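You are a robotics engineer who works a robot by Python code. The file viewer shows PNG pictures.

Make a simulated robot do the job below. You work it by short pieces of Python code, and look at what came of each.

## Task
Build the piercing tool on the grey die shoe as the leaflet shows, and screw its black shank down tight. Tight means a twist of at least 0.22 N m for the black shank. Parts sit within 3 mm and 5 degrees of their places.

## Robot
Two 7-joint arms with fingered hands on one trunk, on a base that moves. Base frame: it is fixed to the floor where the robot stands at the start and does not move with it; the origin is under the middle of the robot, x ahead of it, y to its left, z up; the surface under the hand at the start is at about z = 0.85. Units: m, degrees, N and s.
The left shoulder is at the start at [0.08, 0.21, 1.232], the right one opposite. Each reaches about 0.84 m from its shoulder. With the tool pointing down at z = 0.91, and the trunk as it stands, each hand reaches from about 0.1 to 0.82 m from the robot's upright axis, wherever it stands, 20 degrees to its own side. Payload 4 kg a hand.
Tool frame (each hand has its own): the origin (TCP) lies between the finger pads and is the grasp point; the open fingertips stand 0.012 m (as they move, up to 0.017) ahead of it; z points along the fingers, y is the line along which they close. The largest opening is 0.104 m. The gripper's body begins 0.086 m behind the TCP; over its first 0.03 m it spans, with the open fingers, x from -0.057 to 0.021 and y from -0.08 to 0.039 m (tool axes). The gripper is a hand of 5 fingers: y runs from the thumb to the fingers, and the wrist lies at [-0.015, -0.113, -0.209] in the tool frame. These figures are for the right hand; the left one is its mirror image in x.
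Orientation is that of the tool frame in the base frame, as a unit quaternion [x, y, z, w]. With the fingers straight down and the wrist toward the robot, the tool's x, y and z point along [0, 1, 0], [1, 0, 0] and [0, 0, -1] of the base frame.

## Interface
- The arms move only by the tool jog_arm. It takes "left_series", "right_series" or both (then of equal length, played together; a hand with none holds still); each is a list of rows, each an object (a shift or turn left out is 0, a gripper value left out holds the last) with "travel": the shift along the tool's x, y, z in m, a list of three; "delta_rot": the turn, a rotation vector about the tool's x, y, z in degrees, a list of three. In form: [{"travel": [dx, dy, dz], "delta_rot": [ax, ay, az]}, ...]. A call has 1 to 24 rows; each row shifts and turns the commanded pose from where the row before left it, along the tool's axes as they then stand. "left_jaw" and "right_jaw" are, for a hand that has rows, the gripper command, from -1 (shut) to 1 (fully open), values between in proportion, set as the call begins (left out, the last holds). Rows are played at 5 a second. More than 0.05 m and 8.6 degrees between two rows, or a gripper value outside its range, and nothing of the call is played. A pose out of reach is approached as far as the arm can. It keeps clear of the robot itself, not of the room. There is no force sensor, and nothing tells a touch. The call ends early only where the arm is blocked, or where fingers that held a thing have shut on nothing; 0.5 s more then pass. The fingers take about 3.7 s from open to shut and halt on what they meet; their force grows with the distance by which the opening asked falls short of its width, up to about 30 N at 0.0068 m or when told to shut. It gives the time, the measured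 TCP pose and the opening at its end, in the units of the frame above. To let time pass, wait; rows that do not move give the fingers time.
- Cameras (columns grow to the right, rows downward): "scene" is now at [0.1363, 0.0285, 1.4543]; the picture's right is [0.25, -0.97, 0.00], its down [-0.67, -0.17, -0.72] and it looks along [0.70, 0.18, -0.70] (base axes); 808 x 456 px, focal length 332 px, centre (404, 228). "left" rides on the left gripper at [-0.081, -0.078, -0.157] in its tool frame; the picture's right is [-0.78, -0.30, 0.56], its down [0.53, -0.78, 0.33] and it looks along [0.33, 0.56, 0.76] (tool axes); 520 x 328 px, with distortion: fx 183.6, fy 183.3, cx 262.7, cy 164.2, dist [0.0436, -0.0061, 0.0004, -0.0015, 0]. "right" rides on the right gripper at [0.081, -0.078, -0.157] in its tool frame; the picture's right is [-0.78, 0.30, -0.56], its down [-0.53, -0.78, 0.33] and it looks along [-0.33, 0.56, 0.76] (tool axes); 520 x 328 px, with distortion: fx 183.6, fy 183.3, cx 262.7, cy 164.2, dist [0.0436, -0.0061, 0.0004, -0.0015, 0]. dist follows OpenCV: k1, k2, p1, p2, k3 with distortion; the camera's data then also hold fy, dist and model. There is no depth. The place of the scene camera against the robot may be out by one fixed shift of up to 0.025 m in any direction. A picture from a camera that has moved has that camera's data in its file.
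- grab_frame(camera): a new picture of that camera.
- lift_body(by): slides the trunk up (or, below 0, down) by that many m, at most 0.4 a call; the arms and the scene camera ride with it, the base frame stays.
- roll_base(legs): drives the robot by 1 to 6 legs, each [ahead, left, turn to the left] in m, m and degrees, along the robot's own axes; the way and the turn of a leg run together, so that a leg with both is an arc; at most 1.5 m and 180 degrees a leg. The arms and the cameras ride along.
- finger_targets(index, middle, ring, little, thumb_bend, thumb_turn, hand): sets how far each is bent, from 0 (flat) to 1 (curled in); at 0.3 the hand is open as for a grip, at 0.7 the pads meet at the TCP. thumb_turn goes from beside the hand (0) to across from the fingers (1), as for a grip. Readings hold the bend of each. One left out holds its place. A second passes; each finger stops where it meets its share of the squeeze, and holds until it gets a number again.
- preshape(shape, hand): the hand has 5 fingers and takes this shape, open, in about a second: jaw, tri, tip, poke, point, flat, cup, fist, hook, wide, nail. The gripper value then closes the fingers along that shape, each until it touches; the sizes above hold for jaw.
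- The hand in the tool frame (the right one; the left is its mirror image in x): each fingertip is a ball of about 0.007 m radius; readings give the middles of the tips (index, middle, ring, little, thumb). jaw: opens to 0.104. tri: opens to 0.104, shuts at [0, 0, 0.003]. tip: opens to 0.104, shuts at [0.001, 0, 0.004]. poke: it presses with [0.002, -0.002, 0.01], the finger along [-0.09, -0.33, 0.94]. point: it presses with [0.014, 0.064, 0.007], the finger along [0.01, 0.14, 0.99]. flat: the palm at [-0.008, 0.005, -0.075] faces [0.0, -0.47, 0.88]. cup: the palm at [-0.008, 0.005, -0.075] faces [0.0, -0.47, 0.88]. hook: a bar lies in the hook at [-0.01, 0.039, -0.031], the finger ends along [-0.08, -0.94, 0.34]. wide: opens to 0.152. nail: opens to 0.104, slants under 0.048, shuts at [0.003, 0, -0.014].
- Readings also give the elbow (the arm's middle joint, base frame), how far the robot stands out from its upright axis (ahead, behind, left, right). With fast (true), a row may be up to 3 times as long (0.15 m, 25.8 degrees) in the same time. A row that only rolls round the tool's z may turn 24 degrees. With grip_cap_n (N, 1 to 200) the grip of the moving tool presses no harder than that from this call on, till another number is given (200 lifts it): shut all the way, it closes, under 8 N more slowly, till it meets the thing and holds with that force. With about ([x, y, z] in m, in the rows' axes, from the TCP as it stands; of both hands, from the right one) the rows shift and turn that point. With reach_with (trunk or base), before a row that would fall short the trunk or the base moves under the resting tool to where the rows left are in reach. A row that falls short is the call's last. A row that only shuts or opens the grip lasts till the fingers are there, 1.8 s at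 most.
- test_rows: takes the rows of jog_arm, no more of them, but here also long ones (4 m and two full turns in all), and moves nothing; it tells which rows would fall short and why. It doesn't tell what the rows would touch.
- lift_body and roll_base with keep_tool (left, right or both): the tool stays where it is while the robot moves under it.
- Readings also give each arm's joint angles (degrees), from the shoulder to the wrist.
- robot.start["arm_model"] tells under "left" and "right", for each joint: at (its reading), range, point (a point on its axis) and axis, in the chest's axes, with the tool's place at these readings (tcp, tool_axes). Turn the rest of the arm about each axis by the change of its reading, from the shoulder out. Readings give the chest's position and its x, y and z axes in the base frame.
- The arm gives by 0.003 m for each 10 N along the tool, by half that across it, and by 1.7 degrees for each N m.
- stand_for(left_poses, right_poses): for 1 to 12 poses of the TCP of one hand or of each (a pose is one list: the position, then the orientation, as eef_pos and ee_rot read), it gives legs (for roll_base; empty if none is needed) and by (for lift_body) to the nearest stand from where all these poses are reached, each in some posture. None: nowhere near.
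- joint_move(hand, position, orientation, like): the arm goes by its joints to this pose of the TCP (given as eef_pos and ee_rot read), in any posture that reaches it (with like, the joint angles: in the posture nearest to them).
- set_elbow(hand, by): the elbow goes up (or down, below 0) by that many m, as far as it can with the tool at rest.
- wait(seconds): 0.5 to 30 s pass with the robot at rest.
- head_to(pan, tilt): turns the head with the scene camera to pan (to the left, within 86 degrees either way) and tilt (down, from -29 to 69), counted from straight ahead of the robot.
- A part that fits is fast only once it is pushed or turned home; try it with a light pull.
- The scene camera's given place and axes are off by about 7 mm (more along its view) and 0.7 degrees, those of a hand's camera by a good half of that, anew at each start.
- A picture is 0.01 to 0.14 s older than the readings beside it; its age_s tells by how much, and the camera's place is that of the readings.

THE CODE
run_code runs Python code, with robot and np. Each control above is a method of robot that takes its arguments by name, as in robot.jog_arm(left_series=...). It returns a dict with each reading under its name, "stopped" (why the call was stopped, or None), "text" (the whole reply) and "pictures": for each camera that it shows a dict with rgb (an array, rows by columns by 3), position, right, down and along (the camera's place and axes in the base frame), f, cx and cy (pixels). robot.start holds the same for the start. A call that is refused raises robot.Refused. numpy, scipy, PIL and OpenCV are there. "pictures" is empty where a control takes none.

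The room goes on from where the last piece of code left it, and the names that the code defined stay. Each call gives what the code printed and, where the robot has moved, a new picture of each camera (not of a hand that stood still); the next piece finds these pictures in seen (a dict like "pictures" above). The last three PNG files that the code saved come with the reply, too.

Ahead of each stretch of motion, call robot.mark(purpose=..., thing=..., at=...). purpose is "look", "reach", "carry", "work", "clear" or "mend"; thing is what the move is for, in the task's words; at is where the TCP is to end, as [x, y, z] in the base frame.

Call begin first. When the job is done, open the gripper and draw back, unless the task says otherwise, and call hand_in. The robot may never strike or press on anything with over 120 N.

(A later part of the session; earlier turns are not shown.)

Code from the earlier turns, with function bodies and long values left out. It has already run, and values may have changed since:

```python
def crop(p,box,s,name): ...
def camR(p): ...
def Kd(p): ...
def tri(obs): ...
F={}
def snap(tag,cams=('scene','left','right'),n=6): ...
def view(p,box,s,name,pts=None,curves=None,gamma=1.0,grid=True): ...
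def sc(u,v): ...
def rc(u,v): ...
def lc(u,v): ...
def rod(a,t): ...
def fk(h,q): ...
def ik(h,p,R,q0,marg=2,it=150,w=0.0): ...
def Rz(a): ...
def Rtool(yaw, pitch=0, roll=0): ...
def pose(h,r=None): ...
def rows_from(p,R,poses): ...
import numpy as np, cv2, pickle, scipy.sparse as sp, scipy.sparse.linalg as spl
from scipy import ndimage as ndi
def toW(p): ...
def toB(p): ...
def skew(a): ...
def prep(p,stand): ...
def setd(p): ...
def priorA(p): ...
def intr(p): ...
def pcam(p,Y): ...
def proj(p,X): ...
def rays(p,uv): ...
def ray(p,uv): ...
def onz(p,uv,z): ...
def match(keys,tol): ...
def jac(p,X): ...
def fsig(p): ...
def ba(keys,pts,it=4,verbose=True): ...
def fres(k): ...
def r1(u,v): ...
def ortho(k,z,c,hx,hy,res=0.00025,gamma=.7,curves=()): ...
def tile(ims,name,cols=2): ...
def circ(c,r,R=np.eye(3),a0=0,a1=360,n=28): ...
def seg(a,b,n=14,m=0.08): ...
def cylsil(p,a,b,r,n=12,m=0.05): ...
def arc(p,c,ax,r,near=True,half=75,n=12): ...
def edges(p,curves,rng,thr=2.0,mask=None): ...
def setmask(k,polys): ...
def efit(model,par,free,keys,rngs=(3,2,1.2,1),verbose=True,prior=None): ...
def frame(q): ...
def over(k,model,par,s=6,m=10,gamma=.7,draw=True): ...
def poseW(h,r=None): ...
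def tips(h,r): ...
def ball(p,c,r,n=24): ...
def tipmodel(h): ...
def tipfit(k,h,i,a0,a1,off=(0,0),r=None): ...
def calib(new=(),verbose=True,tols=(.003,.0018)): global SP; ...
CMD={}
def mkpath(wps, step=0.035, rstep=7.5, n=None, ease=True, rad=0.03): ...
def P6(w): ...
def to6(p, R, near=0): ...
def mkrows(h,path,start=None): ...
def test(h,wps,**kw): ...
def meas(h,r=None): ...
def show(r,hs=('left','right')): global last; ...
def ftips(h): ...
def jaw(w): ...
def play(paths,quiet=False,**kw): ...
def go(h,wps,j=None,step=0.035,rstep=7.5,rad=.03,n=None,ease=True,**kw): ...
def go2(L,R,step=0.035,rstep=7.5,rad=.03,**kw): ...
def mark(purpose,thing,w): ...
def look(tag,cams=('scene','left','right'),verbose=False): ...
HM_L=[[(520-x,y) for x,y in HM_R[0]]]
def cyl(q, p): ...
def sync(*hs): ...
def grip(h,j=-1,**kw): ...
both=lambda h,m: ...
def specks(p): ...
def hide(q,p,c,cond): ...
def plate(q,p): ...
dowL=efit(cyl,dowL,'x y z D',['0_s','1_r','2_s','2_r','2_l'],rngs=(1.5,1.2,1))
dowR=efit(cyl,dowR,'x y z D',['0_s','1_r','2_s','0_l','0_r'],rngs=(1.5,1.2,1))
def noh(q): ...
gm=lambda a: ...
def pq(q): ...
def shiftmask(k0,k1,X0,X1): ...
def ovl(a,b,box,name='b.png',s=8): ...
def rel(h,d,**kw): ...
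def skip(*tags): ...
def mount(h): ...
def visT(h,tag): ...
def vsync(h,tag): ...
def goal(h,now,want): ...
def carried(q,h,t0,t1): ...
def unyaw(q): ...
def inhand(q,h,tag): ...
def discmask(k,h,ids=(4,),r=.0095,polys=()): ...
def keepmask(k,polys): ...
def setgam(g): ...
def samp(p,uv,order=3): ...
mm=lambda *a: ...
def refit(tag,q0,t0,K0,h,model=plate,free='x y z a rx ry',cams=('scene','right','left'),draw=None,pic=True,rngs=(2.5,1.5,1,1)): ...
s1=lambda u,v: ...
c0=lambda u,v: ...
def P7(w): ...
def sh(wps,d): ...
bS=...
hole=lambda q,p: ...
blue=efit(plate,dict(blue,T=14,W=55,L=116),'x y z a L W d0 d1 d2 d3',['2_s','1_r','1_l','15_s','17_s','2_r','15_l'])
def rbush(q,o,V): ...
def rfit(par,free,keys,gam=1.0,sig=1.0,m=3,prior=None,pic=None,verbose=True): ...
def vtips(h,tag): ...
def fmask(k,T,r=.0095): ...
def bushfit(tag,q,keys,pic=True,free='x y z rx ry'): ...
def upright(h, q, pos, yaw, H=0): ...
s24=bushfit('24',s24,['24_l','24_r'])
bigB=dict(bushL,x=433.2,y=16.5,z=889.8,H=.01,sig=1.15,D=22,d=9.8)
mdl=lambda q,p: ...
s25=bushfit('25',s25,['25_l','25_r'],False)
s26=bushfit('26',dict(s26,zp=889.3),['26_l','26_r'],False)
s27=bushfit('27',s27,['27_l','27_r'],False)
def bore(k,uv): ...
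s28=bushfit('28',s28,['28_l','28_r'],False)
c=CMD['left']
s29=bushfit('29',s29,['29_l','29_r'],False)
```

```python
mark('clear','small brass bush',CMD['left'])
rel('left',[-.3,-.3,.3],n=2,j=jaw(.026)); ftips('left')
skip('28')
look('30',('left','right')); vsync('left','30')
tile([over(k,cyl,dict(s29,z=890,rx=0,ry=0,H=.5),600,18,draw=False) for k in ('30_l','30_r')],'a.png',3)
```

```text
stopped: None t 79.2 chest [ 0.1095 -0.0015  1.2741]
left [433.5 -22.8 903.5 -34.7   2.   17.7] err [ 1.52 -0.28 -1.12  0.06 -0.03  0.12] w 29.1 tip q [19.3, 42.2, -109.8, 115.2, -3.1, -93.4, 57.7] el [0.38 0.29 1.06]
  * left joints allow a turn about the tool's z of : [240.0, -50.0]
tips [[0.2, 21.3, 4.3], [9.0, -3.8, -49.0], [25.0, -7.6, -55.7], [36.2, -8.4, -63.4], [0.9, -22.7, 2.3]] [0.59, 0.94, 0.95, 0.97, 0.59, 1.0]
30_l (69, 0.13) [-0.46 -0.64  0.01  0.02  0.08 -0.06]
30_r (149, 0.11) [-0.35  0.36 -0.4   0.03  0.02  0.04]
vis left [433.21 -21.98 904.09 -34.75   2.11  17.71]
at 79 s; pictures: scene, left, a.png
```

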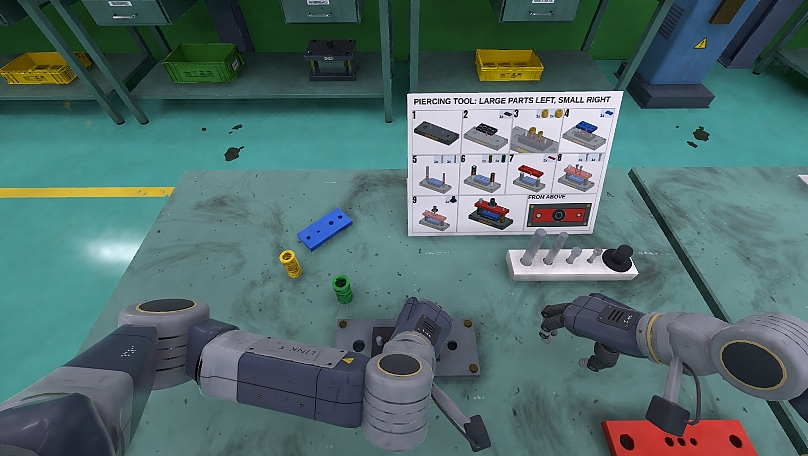

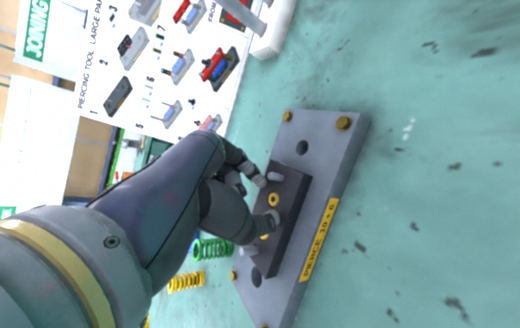

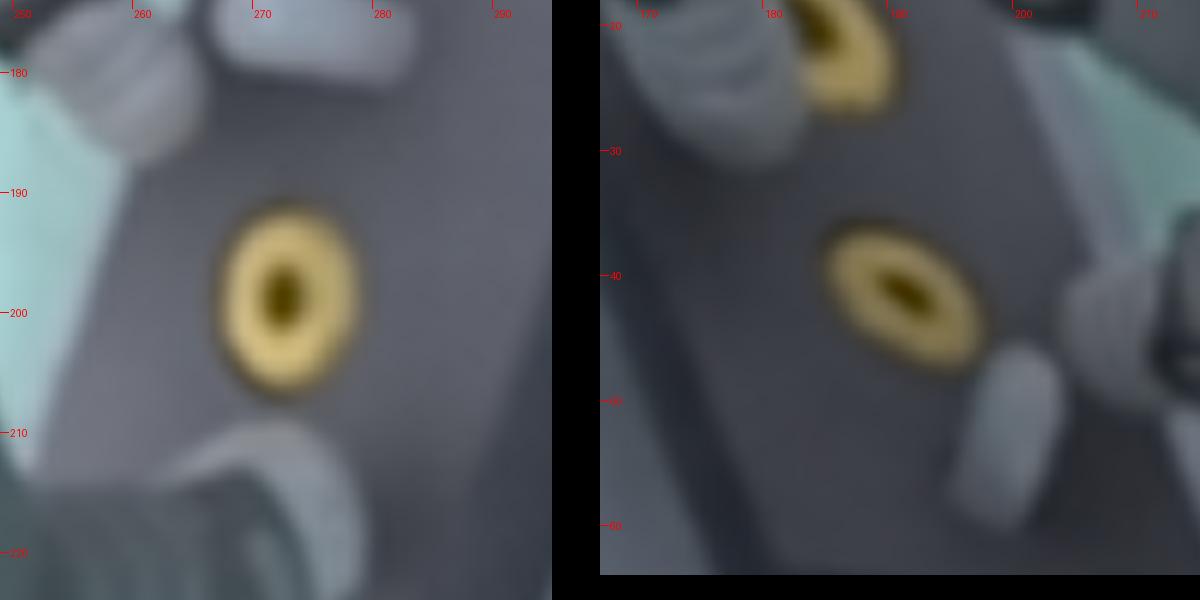

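```python
rfit(dict(bigB,x=433,y=-19.5,D=15.7,d=6.5),'x y z',['30_l','30_r'],m=1)
print('leaflet',onz('15_s',(409,225),.849),onz('15_s',(601,223),.849),tri([(F['15_s'],np.array([407.,72])),(F['1_r'],np.array([275.,63.5]))]))
a=blue['a']+180; bx,by=blue['x']/1e3,blue['y']/1e3
mark('reach','blue stripper plate',[bx,by,.863])
go('left',[[.433,-.022,.95,-32,1,12],[.67,.16,.965,a-3,0,0],[bx,by,.915,a]],j=jaw(.10),step=.04)
show(robot.preshape(shape='tri',hand='left'),['left'])
skip('29','30_r')
look('31'); vsync('left','31')
setmask('31_l',HM_L+[[(250,225),(290,230),(298,270),(260,265)]])
setgam(1.6)
blue=efit(plate,blue,'x y z a',['2_s','1_r','15_s','17_s','2_r','20_l','31_l'])
tile([over('31_l',plate,blue,800)],'a.png')
```

```text
['30_l', '30_r'] x=433.23(0.08) y=-19.89(0.06) z=890.05(0.07) rms 0.0458 bottom [433.23 -19.89 890.04]
leaflet [ 0.6912 -0.0098  0.849 ] [ 0.6968 -0.4328  0.849 ] (array([ 0.8262, -0.0045,  1.1216]), [array([-0.0702,  0.2164]), array([ 0.1598, -0.1098])])
stopped: None t 82.4 chest [ 0.1104 -0.0028  1.2747]
left [705.9 183.7 914.   43.3   0.1  -0.1] err [-0.97  0.37 -1.   -0.09  0.14 -0.09] w 98.8 tip q [22.7, 49.4, -64.8, 73.4, 7.2, -90.3, 79.0] el [0.39 0.31 1.07]
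  * left joints allow a turn about the tool's z of : [150.0, -80.0]
stopped: None t 83.3 chest [ 0.1104 -0.0029  1.2747]
left [705.9 183.9 914.1  43.3   0.2  -0.1] err [-1.02  0.49 -0.9  -0.09  0.25 -0.06] w 98.1 tri q [22.8, 49.4, -64.9, 73.5, 7.1, -90.3, 79.0] el [0.39 0.31 1.07]
31_s (745, 0.12) [ 0.2   0.23 -0.01 -0.   -0.    0.  ]
31_l (112, 0.17) [ 0.07  0.09  0.12  0.05 -0.03  0.07]
31_r (155, 0.13) [-0.34  0.43 -0.46  0.03  0.03  0.05]
vis left [706.28 184.42 913.36  43.14   0.19  -0.04]
['2_s', '1_r', '15_s', '17_s', '2_r', '20_l', '31_l'] x=706.62(0.07) y=183.45(0.05) z=862.98(0.08) a=-136.51(0.07) | med 0.08 n 1358
at 83 s; pictures: scene, left, a.png
```

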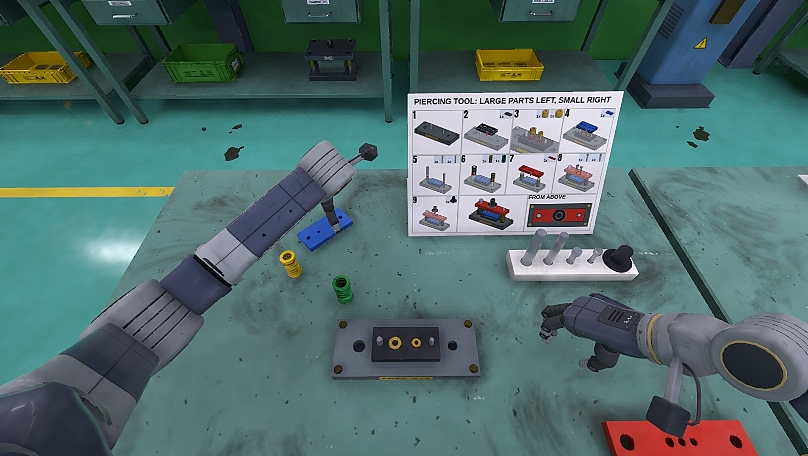

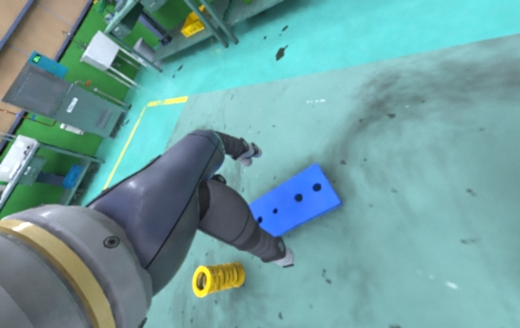

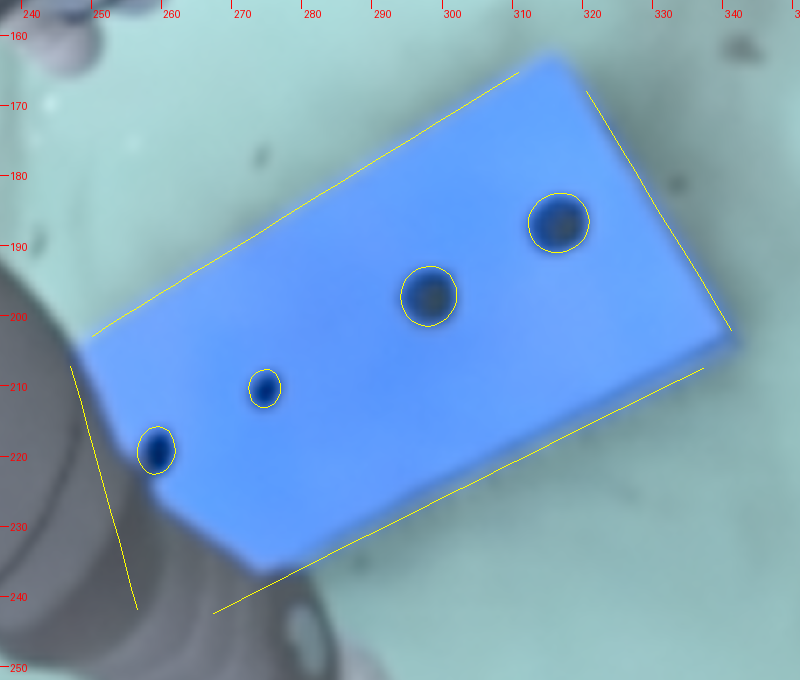

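```python
go('left',[[.7066,.1834,.8625,43.45]],j=jaw(.074),step=.015)
grip('left',-1,grip_cap_n=200)
look('32',('left',)); vsync('left','32')
PM_L=[[(268,140),(220,125),(185,125),(90,200),(0,195),(0,328),(160,328),(200,232),(258,260),(289,240),(289,216),(258,216),(247,190),(240,184),(274,168)]]
setmask('32_l',PM_L)
u32=efit(plate,blue,'x y a',['32_l']); efit(plate,u32,'x y z a rx ry',['32_l']); print(inhand(u32,'left','32'))
tile([over('32_l',plate,u32,800)],'a.png')
```

```text
stopped: None t 84.8 chest [ 0.1104 -0.0028  1.2743]
left [707.4 182.4 863.7  43.6  -0.    0. ] err [ 0.85 -0.99  1.2   0.2  -0.    0.  ] w 72.8 tri q [21.6, 46.6, -67.3, 67.0, 5.3, -83.5, 82.5] el [0.38 0.3  1.06]
  * left joints allow a turn about the tool's z of : [140.0, -70.0]
stopped: None t 86.5 chest [ 0.1101 -0.0029  1.2743]
left [706.9 182.2 864.   43.5  -0.    0.1] err [ 0.33 -1.22  1.5   0.08 -0.03  0.11] w 44.4 tri q [21.7, 46.6, -67.2, 67.0, 5.4, -83.6, 82.5] el [0.38 0.3  1.06]
  * left joints allow a turn about the tool's z of : [140.0, -70.0]
tips [[-8.6, 31.5, 4.4], [8.2, 32.5, 4.3], [24.9, -6.7, -61.0], [35.9, -6.5, -66.7], [-1.0, -31.9, 2.6]] [0.51, 0.51, 0.99, 1.0, 0.55, 1.0]
32_l (95, 0.14) [ 0.07  0.03  0.15 -0.01 -0.06 -0.01]
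vis left [707.11 182.81 863.57  43.63   0.07   0.04]
['32_l'] x=706.60(0.13) y=183.25(0.13) a=-136.60(0.25) | med 0.16 n 86
['32_l'] x=706.56(0.11) y=185.08(0.25) z=860.08(0.47) a=-135.41(0.24) rx=-2.82(0.44) ry=4.48(0.56) | med 0.10 n 93
(array([ 0.67, -0.06,  0.59]), array([0.04, 0.07]))
at 87 s; pictures: scene, left, a.png
```

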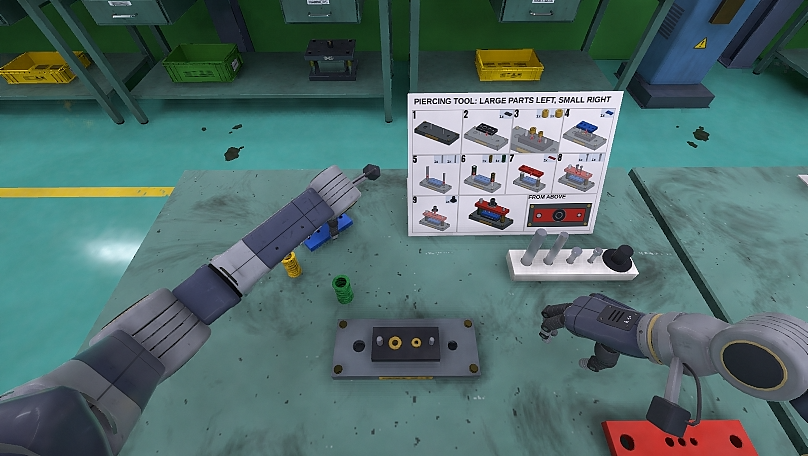

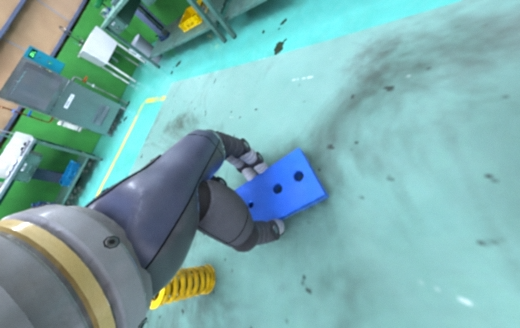

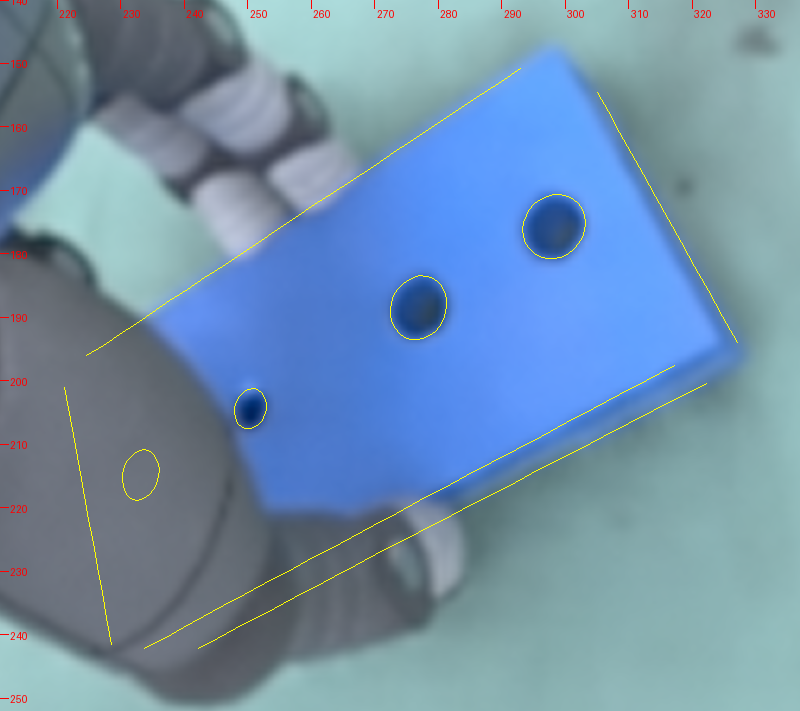

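```python
g=goal('left',u32,dict(x=433.3,y=-1.8,z=928,a=.2)); g[3]-=360*(g[3]>0); print(g)
mark('carry','blue stripper plate',[g[0],g[1],.9045])
go('left',[[.707,.183,.955,35],[.47,.02,.96,-160],[g[0],g[1],.95,g[3]],g],rstep=8.4,rad=.025); ftips('left')
look('33'); vsync('left','33')
u33=carried(u32,'left','32','33'); pq(u33)
K33=['33_s','33_r','33_l']
tile([over(k,plate,u33,650) for k in K33],'a.png',3)
```

```text
[   0.4332   -0.0011    0.9286 -179.5731    0.0702    0.043 ]
stopped: None t 93.6 chest [ 0.1121 -0.0018  1.2732]
left [ 431.9   -1.3  927.8 -179.8    0.3    0.1] err [-1.29 -0.13 -0.79 -0.19  0.28  0.06] w 43.1 tri q [9.0, 62.7, -84.8, 77.7, 97.4, -102.0, -108.5] el [0.45 0.27 1.13]
  * left joints allow a turn about the tool's z of : [90.0, -210.0]
tips [[-8.6, 31.5, 4.4], [9.6, 32.0, 3.6], [26.1, -4.6, -65.1], [37.8, -6.4, -70.7], [-1.0, -31.9, 2.6]] [0.51, 0.51, 1.0, 1.0, 0.55, 1.0]
33_s (634, 0.13) [ 0.22  0.2   0.   -0.   -0.    0.  ]
33_l (106, 0.15) [ 0.45 -0.15 -0.38 -0.01 -0.03 -0.05]
33_r (151, 0.13) [-0.22  0.41 -0.35  0.02  0.03  0.05]
vis left [ 432.5    -1.11  927.87 -179.71    0.32    0.18]
{'x': 432.72, 'y': -1.7, 'z': 927.3, 'a': 0.06, 'rx': -0.14, 'ry': 0.25}
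at 94 s; pictures: scene, left, a.png
```

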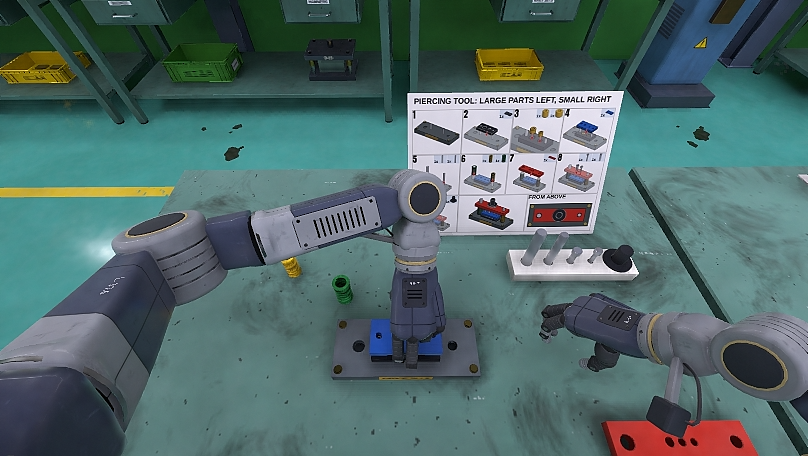

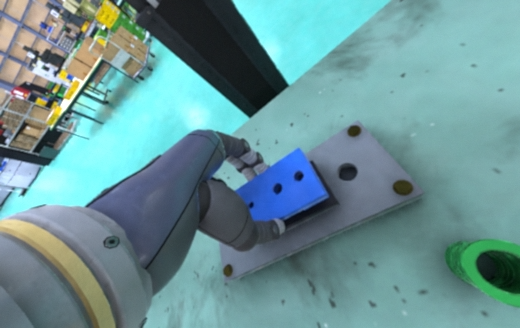

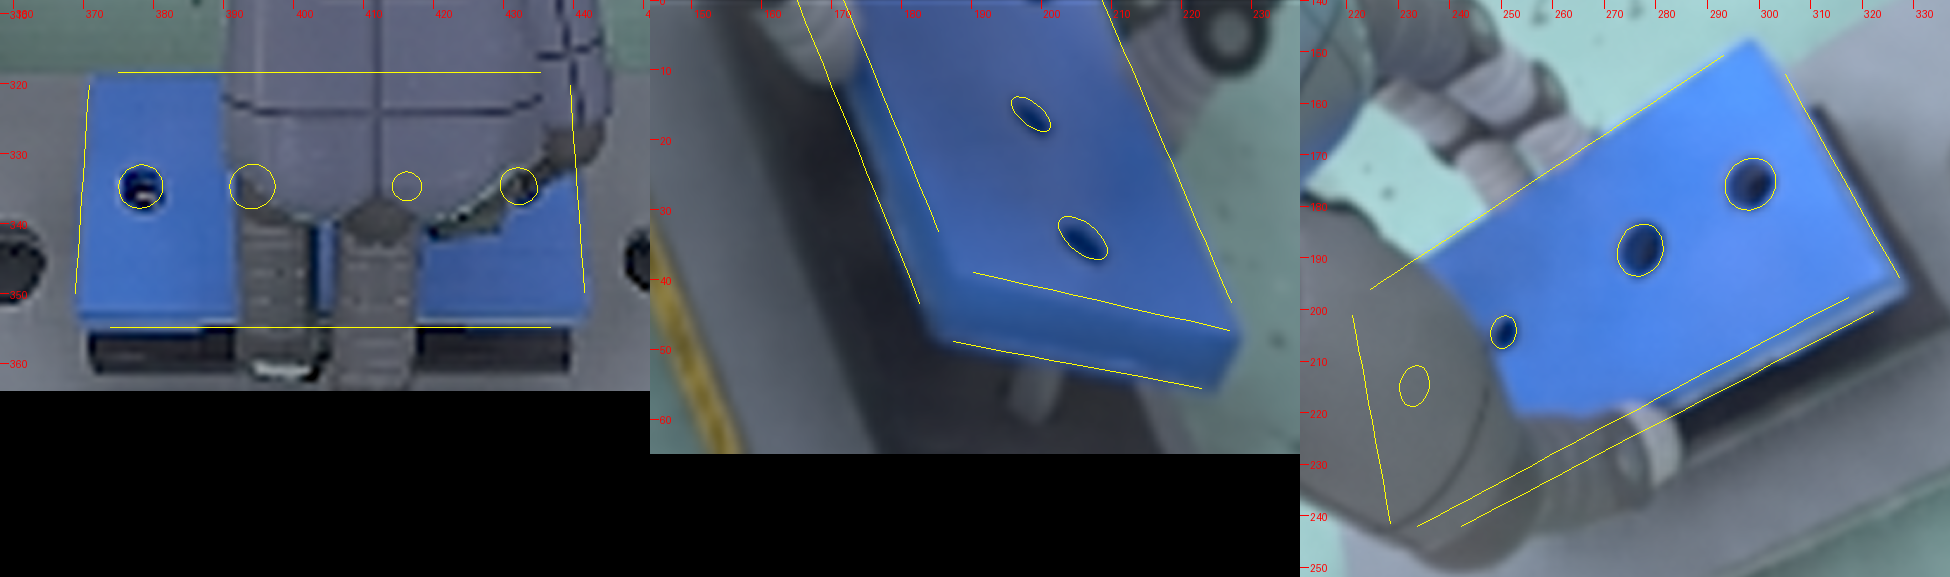

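```python
setmask('33_l',PM_L); setmask('33_s',[[(387,300),(447,300),(445,335),(432,343),(420,343),(426,365),(386,365)]]); setmask('33_r',[[(150,0),(174,0),(174,14),(179,27),(150,27)]])
u33=efit(plate,u33,'x y z a rx ry',K33,rngs=(2,1.5,1,1))
efit(plate,u33,'x y z a rx ry L W T d0 d1 d2 d3',K33,rngs=(1.5,1,1))
efit(plate,dict(u33,noedge=1),'x y z a rx d0 d1 d2 d3',K33,rngs=(1.5,1,1))
for k in K33: efit(plate,u33,'x y a',[k],rngs=(1.5,1))
dowL=efit(cyl,dict(dowL,H=17,D=10,Dt=8.5,skip=2),'x y z D Dt',['14_l','10_s','10_r','15_s','15_r','31_s'])
dowR=efit(cyl,dict(dowR,H=14,D=8,Dt=6.5,skip=2),'x y z D Dt',['9_r','10_s','10_r','15_s','20_l','20_r','31_s'])
bS=efit(plate,noh(dict(bS,T=15.7)),'x y z a',['10_s','10_r','15_s','15_r','31_s','31_r','20_l'])
```

```text
['33_s', '33_r', '33_l'] x=432.65(0.06) y=-1.77(0.06) z=926.61(0.07) a=0.63(0.09) rx=0.09(0.14) ry=0.48(0.19) | med 0.12 n 273
['33_s', '33_r', '33_l'] x=432.63(0.06) y=-1.81(0.07) z=926.50(0.08) a=0.60(0.09) rx=0.20(0.14) ry=0.46(0.19) L=115.47(0.20) W=55.77(0.12) T=13.01(0.18) d0=10.20(0.16) d1=10.55(0.18) d2=6.70(0.24) d3=7.66(0.25) | med 0.11 n 273
['33_s', '33_r', '33_l'] x=432.66(0.10) y=-1.79(0.09) z=926.58(0.10) a=0.39(0.14) rx=0.30(0.22) d0=10.15(0.14) d1=10.52(0.18) d2=6.74(0.24) d3=7.70(0.26) | med 0.08 n 148
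['33_s'] x=432.76(0.11) y=-2.03(0.17) a=0.82(0.14) | med 0.14 n 61
['33_r'] x=432.79(0.20) y=-1.53(0.13) a=0.26(0.34) | med 0.15 n 112
['33_l'] x=432.61(0.10) y=-1.74(0.06) a=0.56(0.17) | med 0.09 n 99
['14_l', '10_s', '10_r', '15_s', '15_r', '31_s'] x=432.65(0.06) y=42.51(0.09) z=909.28(0.13) D=10.02(0.11) Dt=8.08(0.15) | med 0.08 n 278
['9_r', '10_s', '10_r', '15_s', '20_l', '20_r', '31_s'] x=433.54(0.07) y=-45.64(0.06) z=905.87(0.14) D=7.82(0.11) Dt=6.43(0.13) | med 0.08 n 338
['10_s', '10_r', '15_s', '15_r', '31_s', '31_r', '20_l'] x=433.22(0.05) y=-1.53(0.06) z=889.99(0.08) a=0.15(0.05) | med 0.12 n 603
at 94 s; pictures: none, as the robot has not moved
```

```python
c=CMD['left']; d=(.5,.2)
play({'left':np.array([c+mm(*d,z,-.08) for z in (-1.2,-2.7,-4.2,-5.7,-7.2,-8.8,-10.5)])}); ftips('left')
skip('31_r','32')
u34,K34=refit('34',u33,'33',K33,'left'); vsync('left','34')
```

```text
stopped: None t 95.2 chest [ 0.1118 -0.002   1.2732]
left [ 433.4   -1.7  919.3 -179.5    0.3    0.1] err [ 0.38 -0.78  1.93  0.28  0.02 -0.08] w 43.3 tri q [8.9, 61.9, -85.3, 76.7, 96.5, -101.5, -109.5] el [0.45 0.27 1.13]
  * left joints allow a turn about the tool's z of : [90.0, -320.0]
tips [[-8.6, 31.1, 4.5], [9.6, 32.0, 3.6], [24.6, -3.8, -65.2], [37.8, -6.4, -70.7], [-1.0, -31.9, 2.6]] [0.51, 0.51, 1.0, 1.0, 0.55, 1.0]
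34_s (680, 0.11) [ 0.18  0.04 -0.03 -0.    0.    0.  ]
34_r (153, 0.13) [-0.39  0.26 -0.45  0.04  0.03  0.05]
34_l (103, 0.15) [ 0.64  0.4   0.63  0.03 -0.04 -0.04]
{'x': 433.27, 'y': -1.9, 'z': 917.9, 'a': 0.69, 'rx': 0.14, 'ry': 0.56}
['34_s', '34_r', '34_l'] x=433.35(0.06) y=-1.67(0.06) z=917.86(0.08) a=0.72(0.09) rx=1.28(0.14) ry=0.67(0.24) | med 0.16 n 287
vis left [ 432.99   -1.36  919.13 -179.65    0.41    0.13]
at 95 s; pictures: scene, left, a.png
```

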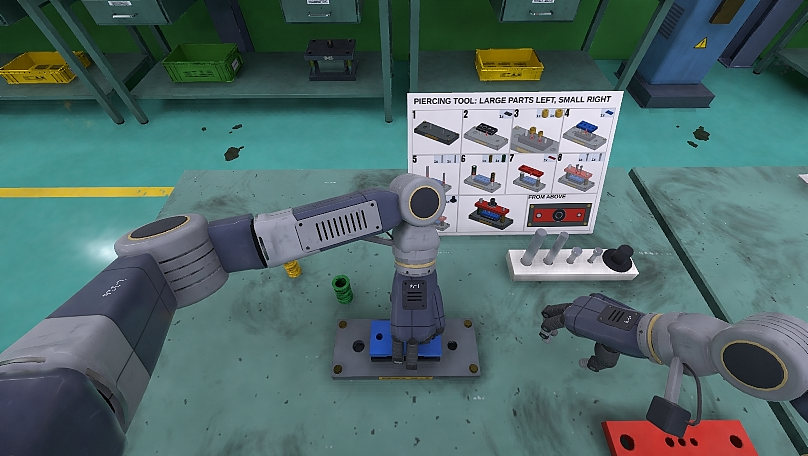

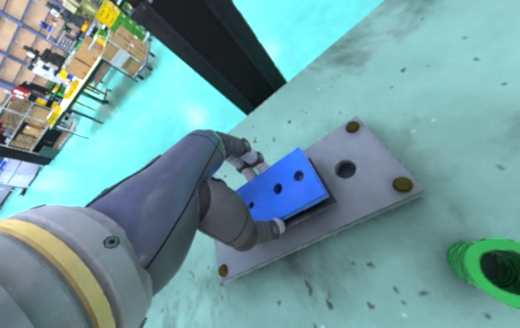

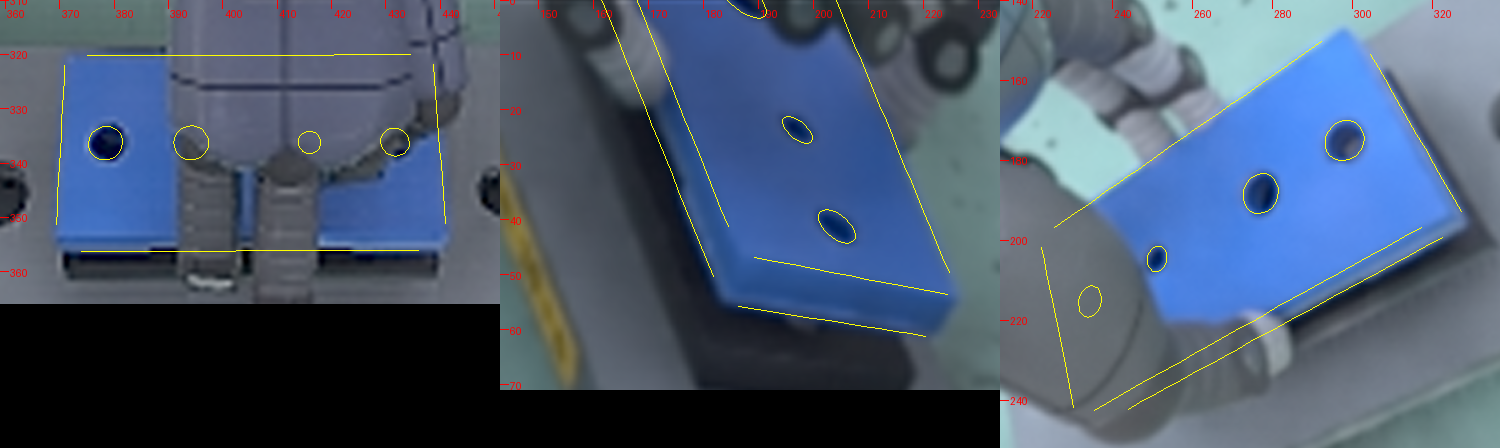

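```python
c=CMD['left']
play({'left':np.array([c+mm(-.2,0,0,-.15,-.2,.5)]+[c+mm(-.2,0,z,-.2,-.3,.8) for z in (-1.2,-2.8,-4.5,-6.3)])}); ftips('left')
u35,K35=refit('35',u34,'34',K34,'left'); vsync('left','35'); skip('34')
```

```text
stopped: None t 96.6 chest [ 0.1118 -0.002   1.2732]
left [ 433.4   -2.1  912.4 -180.1    0.1    0.9] err [ 0.63 -0.78 -0.43 -0.24 -0.03 -0.03] w 43.3 tri q [9.4, 61.1, -85.7, 76.8, 95.5, -100.6, -110.8] el [0.44 0.27 1.12]
  * left joints allow a turn about the tool's z of : [90.0, -330.0]
tips [[-8.6, 31.1, 4.5], [9.6, 32.0, 3.6], [24.6, -3.8, -65.2], [37.8, -6.4, -70.7], [-1.0, -31.9, 2.6]] [0.51, 0.51, 1.0, 1.0, 0.55, 1.0]
35_s (720, 0.11) [ 0.1   0.11 -0.03 -0.    0.    0.  ]
35_r (161, 0.14) [-0.34  0.32 -0.29  0.02  0.03  0.04]
35_l (100, 0.18) [ 0.51 -0.12 -0.29  0.01 -0.01 -0.03]
{'x': 433.13, 'y': -1.42, 'z': 910.67, 'a': 0.37, 'rx': 0.47, 'ry': 0.29}
['35_s', '35_r', '35_l'] x=433.20(0.06) y=-1.23(0.07) z=910.80(0.07) a=0.56(0.09) rx=0.30(0.14) ry=0.11(0.26) | med 0.19 n 290
vis left [ 432.7    -1.11  912.01 -180.      0.02    0.94]
at 97 s; pictures: scene, left, a.png
```

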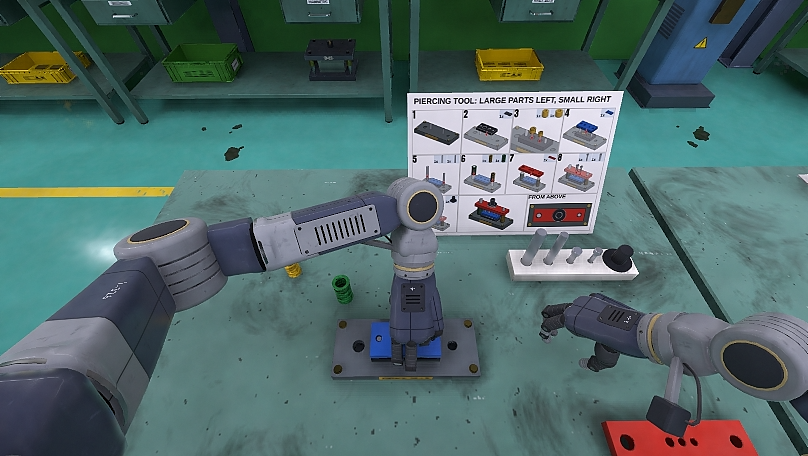

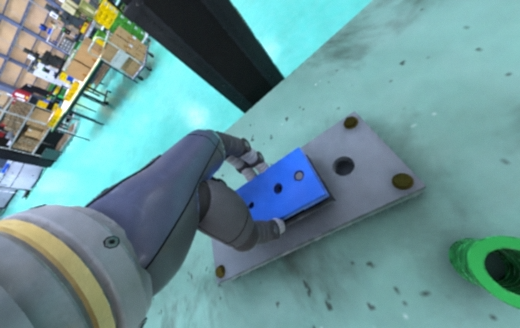

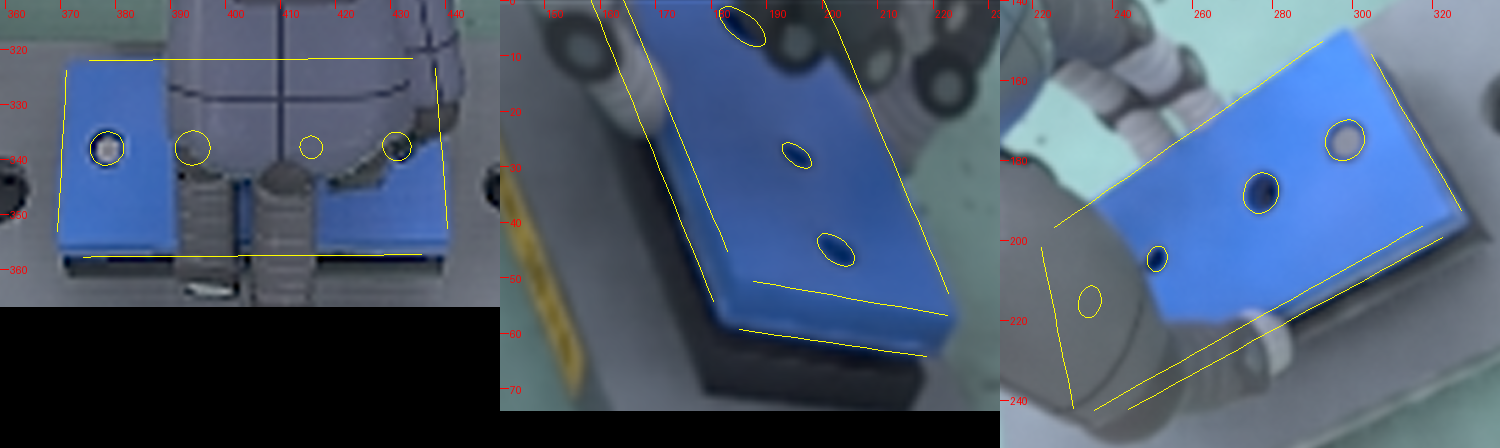

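```python
mark('work','blue stripper plate',CMD['left']+mm(0,0,-7))
rel('left',[0,-.2,-10.5,0,0,.1],n=5)
u36,K36=refit('36',u35,'35',K35,'left'); skip('35')
```

```text
stopped: None t 97.8 chest [ 0.1107 -0.0042  1.2734]
left [ 434.    -1.6  905.1 -180.1   -0.1    1.1] err [ 1.34 -0.32  3.59 -0.08 -0.07  0.04] w 43.3 tri q [9.3, 60.3, -86.1, 76.0, 94.7, -100.0, -111.6] el [0.44 0.27 1.12]
  * left joints allow a turn about the tool's z of : [90.0, -340.0]
36_s (734, 0.11) [ 0.14  0.07 -0.04 -0.    0.    0.  ]
36_r (157, 0.12) [-0.37  0.25 -0.38  0.03  0.03  0.04]
36_l (92, 0.19) [-0.03  0.45  0.74 -0.04 -0.02 -0.01]
{'x': 433.22, 'y': -1.41, 'z': 903.39, 'a': 0.54, 'rx': 0.23, 'ry': -0.01}
['36_s', '36_r', '36_l'] x=433.17(0.06) y=-1.61(0.09) z=903.85(0.09) a=0.59(0.10) rx=0.24(0.13) ry=-0.23(0.26) | med 0.18 n 285
at 98 s; pictures: scene, left, a.png
```

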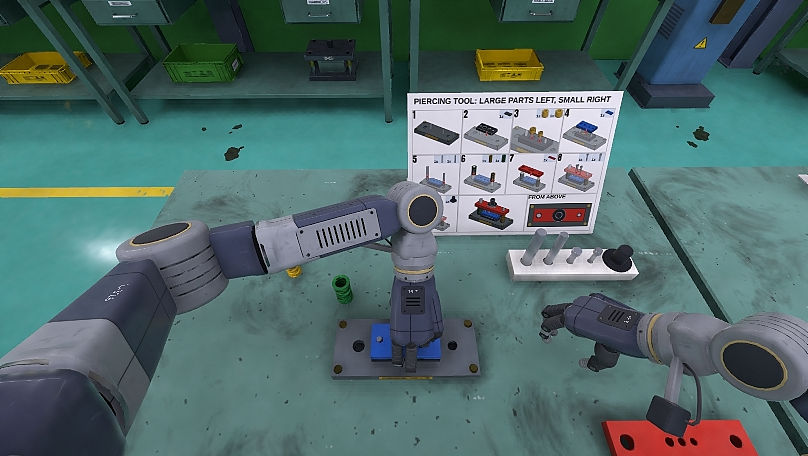

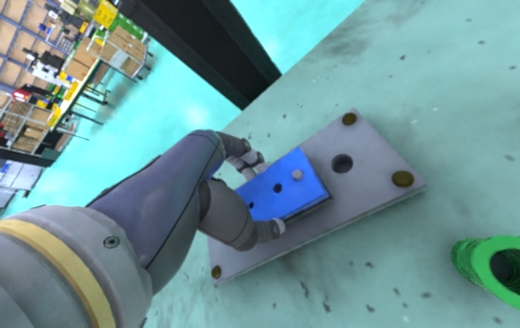

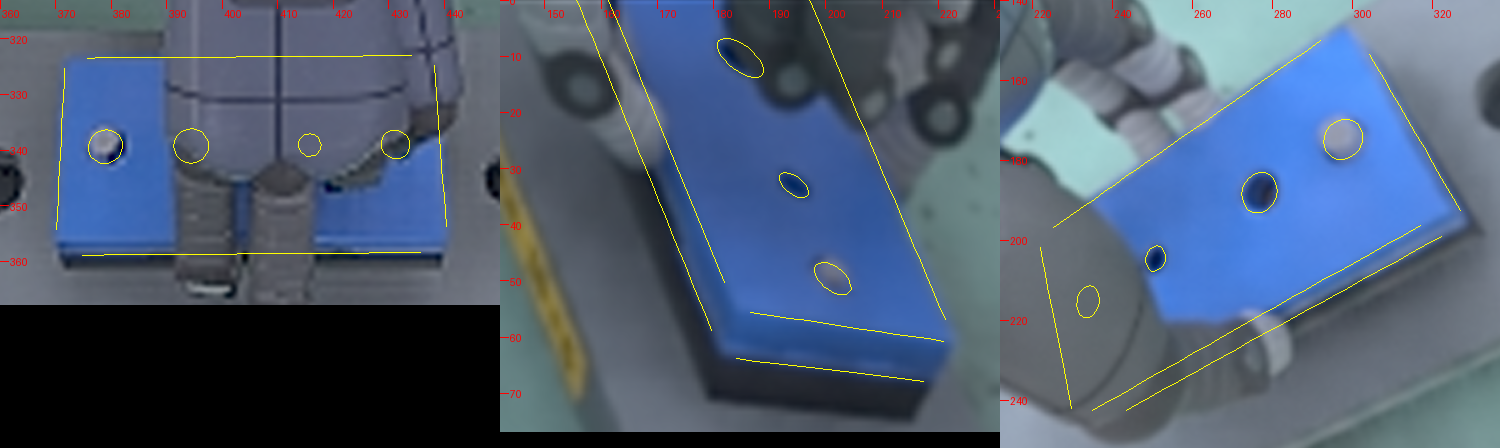

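```python
pilL=dict(x=600,y=-251,z=978,D=20,Dt=17,H=95,skip=3,rx=0,ry=0,a=0,n=20,nobot=1)
pilS=dict(pilL,y=-291,z=973,D=16,Dt=13,H=90)
rack=dict(x=598,y=-342,z=879,a=0,L=250,W=56,T=30,rx=0,ry=0)
KR=['1_s','31_s','0_r','3_r','24_l','10_l']
mdl=lambda q,p:cyl(pilL,p)+cyl(pilS,p)+plate(dict(rack,_vis=1),p)
tile([over(k,mdl,{},640) for k in KR],'a.png',3)
view('31_s',(498,215,648,290),10,'b.png')
```

```text
at 98 s; pictures: a.png, b.png
```

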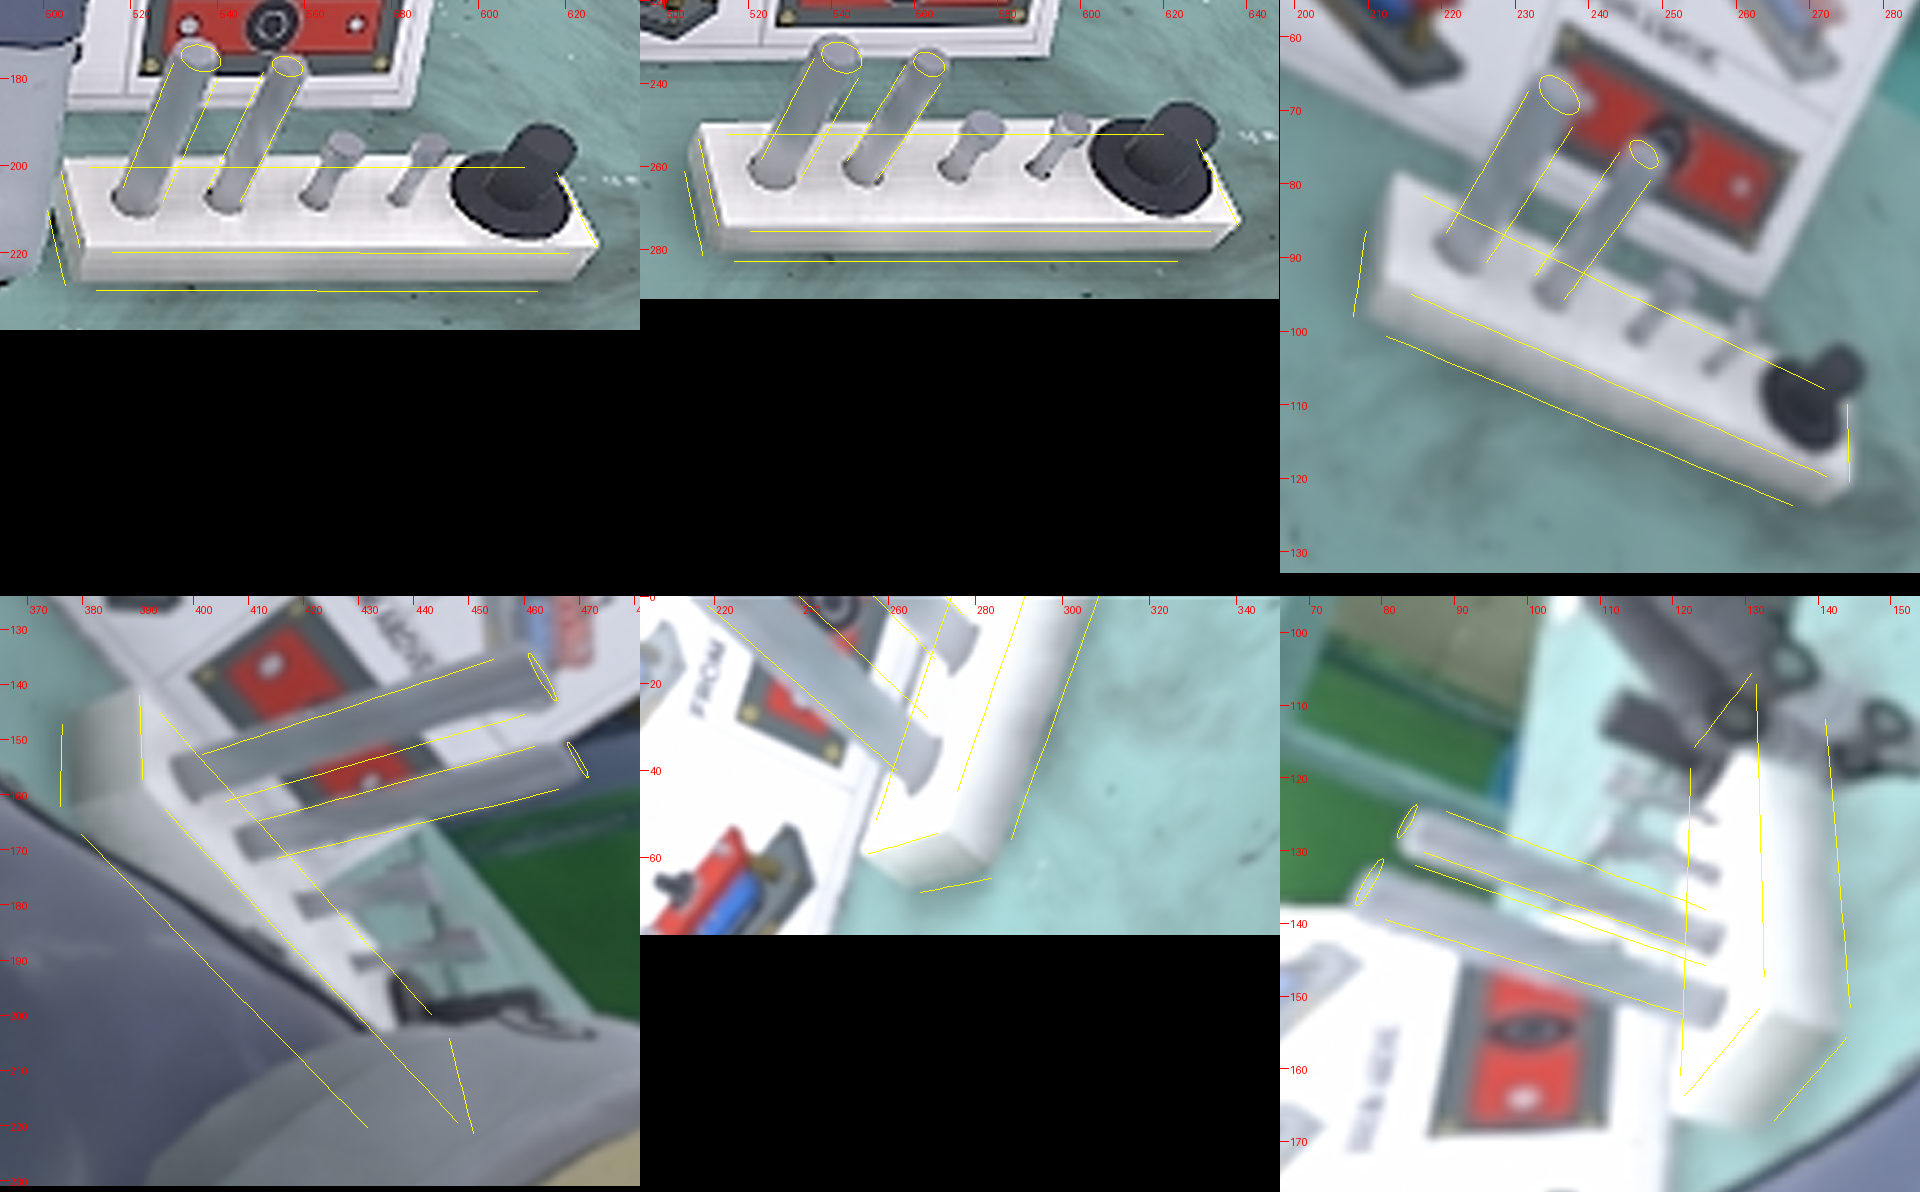

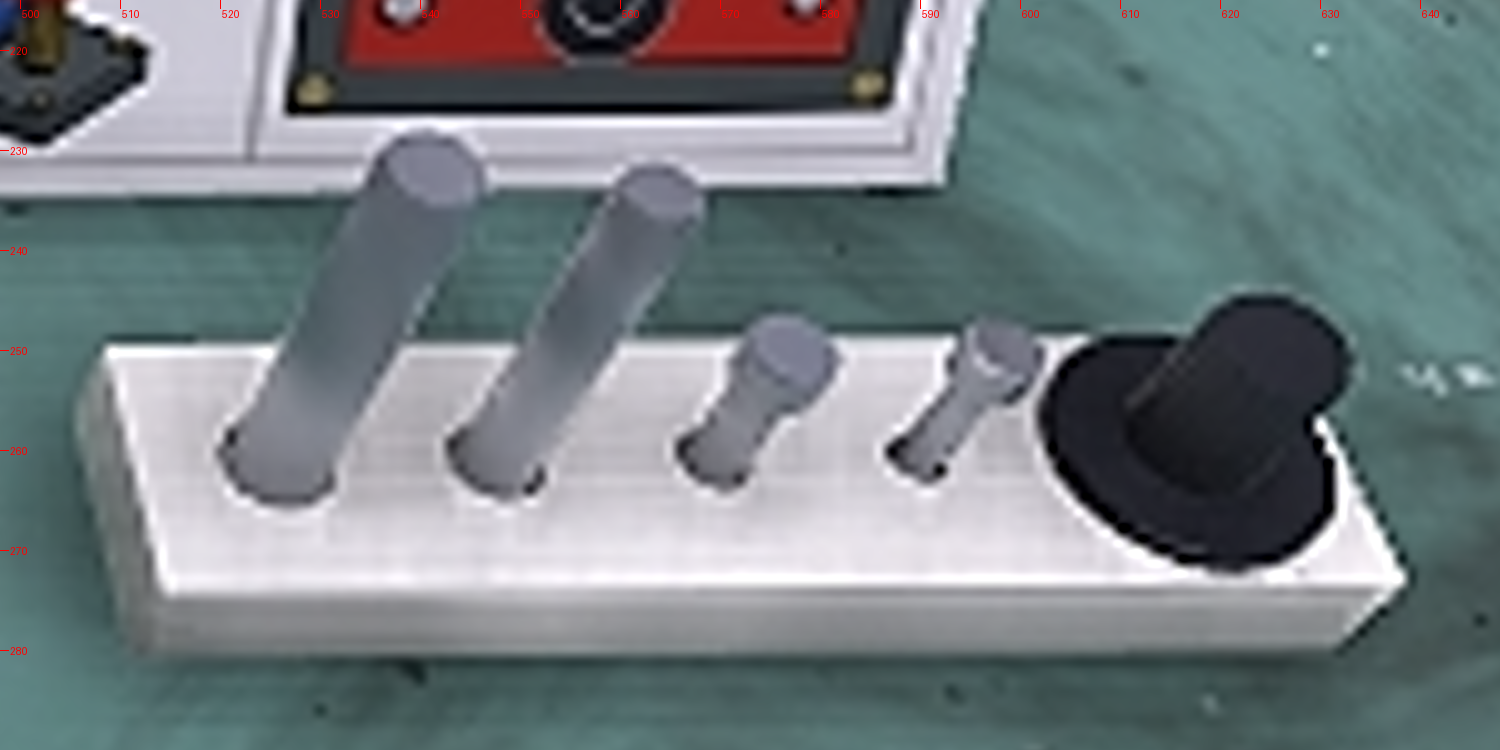

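```python
rack=efit(plate,dict(rack,x=603,W=60),'x y z a L W T',['1_s','31_s','0_r','24_l','10_l'])
F['3_r'].pop('mask',None)
pilL=efit(cyl,dict(pilL,x=602,Dt=19),'x y z rx ry D Dt',KR)
pilS=efit(cyl,dict(pilS,x=602,Dt=15),'x y z rx ry D Dt',KR)
def headed(q,p):
    # x,y,z = middle of top; head Dh x Hh; stem D down to H below the top
    c,R=frame(q);ax=R[:,2];hb=c-ax*q['Hh']/1e3;rh=q['Dh']/2e3;b=c-ax*q['H']/1e3;out=[]
    if not q.get('notop'): out+=[circ(c,rh,R)]+cylsil(p,c,hb,rh,n=4,m=.2)+[arc(p,hb,ax,rh)]
    out+=cylsil(p,hb-ax*q.get('skip',6)/1e3,b,q['D']/2e3,n=14)
    if not q.get('nobot'): out.append(arc(p,b,ax,q['D']/2e3))
    return out
KP=['1_s','31_s','0_r','3_r','10_l','2_s']
punL=efit(headed,dict(x=603,y=-338,z=920,Dh=16,Hh=8,D=10,H=38,nobot=1,rx=0,ry=0,a=0),'x y z Dh Hh D',KP)
punS=efit(headed,dict(punL,y=-380,Dh=13,D=6),'x y z Dh Hh D',KP)
def shankm(q,p):
    c,R=frame(q);ax=R[:,2];f=c-ax*q['H']/1e3
    return [circ(c,q['D']/2e3,R)]+cylsil(p,c,f,q['D']/2e3,n=10)+[circ(f,q['Df']/2e3,R,n=40),arc(p,f-ax*q['Tf']/1e3,ax,q['Df']/2e3,n=20)]
shank=efit(shankm,dict(x=603,y=-434,z=920,D=25,H=35,Df=54,Tf=5,rx=0,ry=0,a=0),'x y z D H Df Tf',['1_s','31_s','0_r','2_s'])
mdl=lambda q,p:cyl(pilL,p)+cyl(pilS,p)+headed(punL,p)+headed(punS,p)+shankm(shank,p)
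tile([over(k,mdl,{},700,5) for k in ['31_s','0_r','3_r','10_l']],'a.png',2)
red=dict(x=292,y=-417,z=867,a=0,L=210,W=58,T=18,rx=0,ry=0,h0=82,d0=21,h1=18,d1=11,h2=0,d2=10,h3=-18,d3=7,h4=-82,d4=17)
red=efit(plate,red,'x y z a L W T d0 d1 d2 d3 d4',['2_s','10_s','0_r','10_l','11_l','15_s'])
tile([over(k,plate,red,900,5,draw=False) for k in ['10_s','15_s']],'b.png',1)
```

```text
['1_s', '31_s', '0_r', '24_l', '10_l'] x=605.65(0.23) y=-345.28(0.19) z=877.25(0.26) a=0.44(0.07) L=250.32(0.23) W=60.34(0.22) T=26.72(0.20) | med 0.18 n 390
['1_s', '31_s', '0_r', '3_r', '24_l', '10_l'] x=604.40(0.17) y=-250.10(0.15) z=978.54(0.11) rx=-0.72(0.27) ry=-1.39(0.35) D=19.88(0.14) Dt=17.23(0.23) | med 0.16 n 363
['1_s', '31_s', '0_r', '3_r', '24_l', '10_l'] x=604.48(0.19) y=-294.82(0.17) z=970.94(0.12) rx=0.03(0.32) ry=-0.26(0.39) D=15.74(0.14) Dt=13.30(0.31) | med 0.16 n 347
['1_s', '31_s', '0_r', '3_r', '10_l', '2_s'] x=605.29(0.20) y=-340.12(0.17) z=918.60(0.19) Dh=16.61(0.22) Hh=10.95(0.31) D=11.48(0.17) | med 0.13 n 451
['1_s', '31_s', '0_r', '3_r', '10_l', '2_s'] x=606.86(0.22) y=-383.21(0.21) z=915.81(0.22) Dh=15.23(0.20) Hh=9.09(0.30) D=8.66(0.17) | med 0.12 n 432
['1_s', '31_s', '0_r', '2_s'] x=605.99(0.49) y=-436.00(0.47) z=918.49(0.56) D=26.13(0.18) H=38.99(0.21) Df=56.31(0.21) Tf=0.17(0.18) | med 0.14 n 423
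['2_s', '10_s', '0_r', '10_l', '11_l', '15_s'] x=292.24(0.04) y=-417.22(0.09) z=867.13(0.10) a=0.36(0.03) L=207.19(0.16) W=55.40(0.09) T=17.32(0.14) d0=20.47(0.12) d1=12.55(0.13) d2=10.38(0.14) d3=9.64(0.14) d4=16.65(0.13) | med 0.12 n 1249
at 98 s; pictures: a.png, b.png
```

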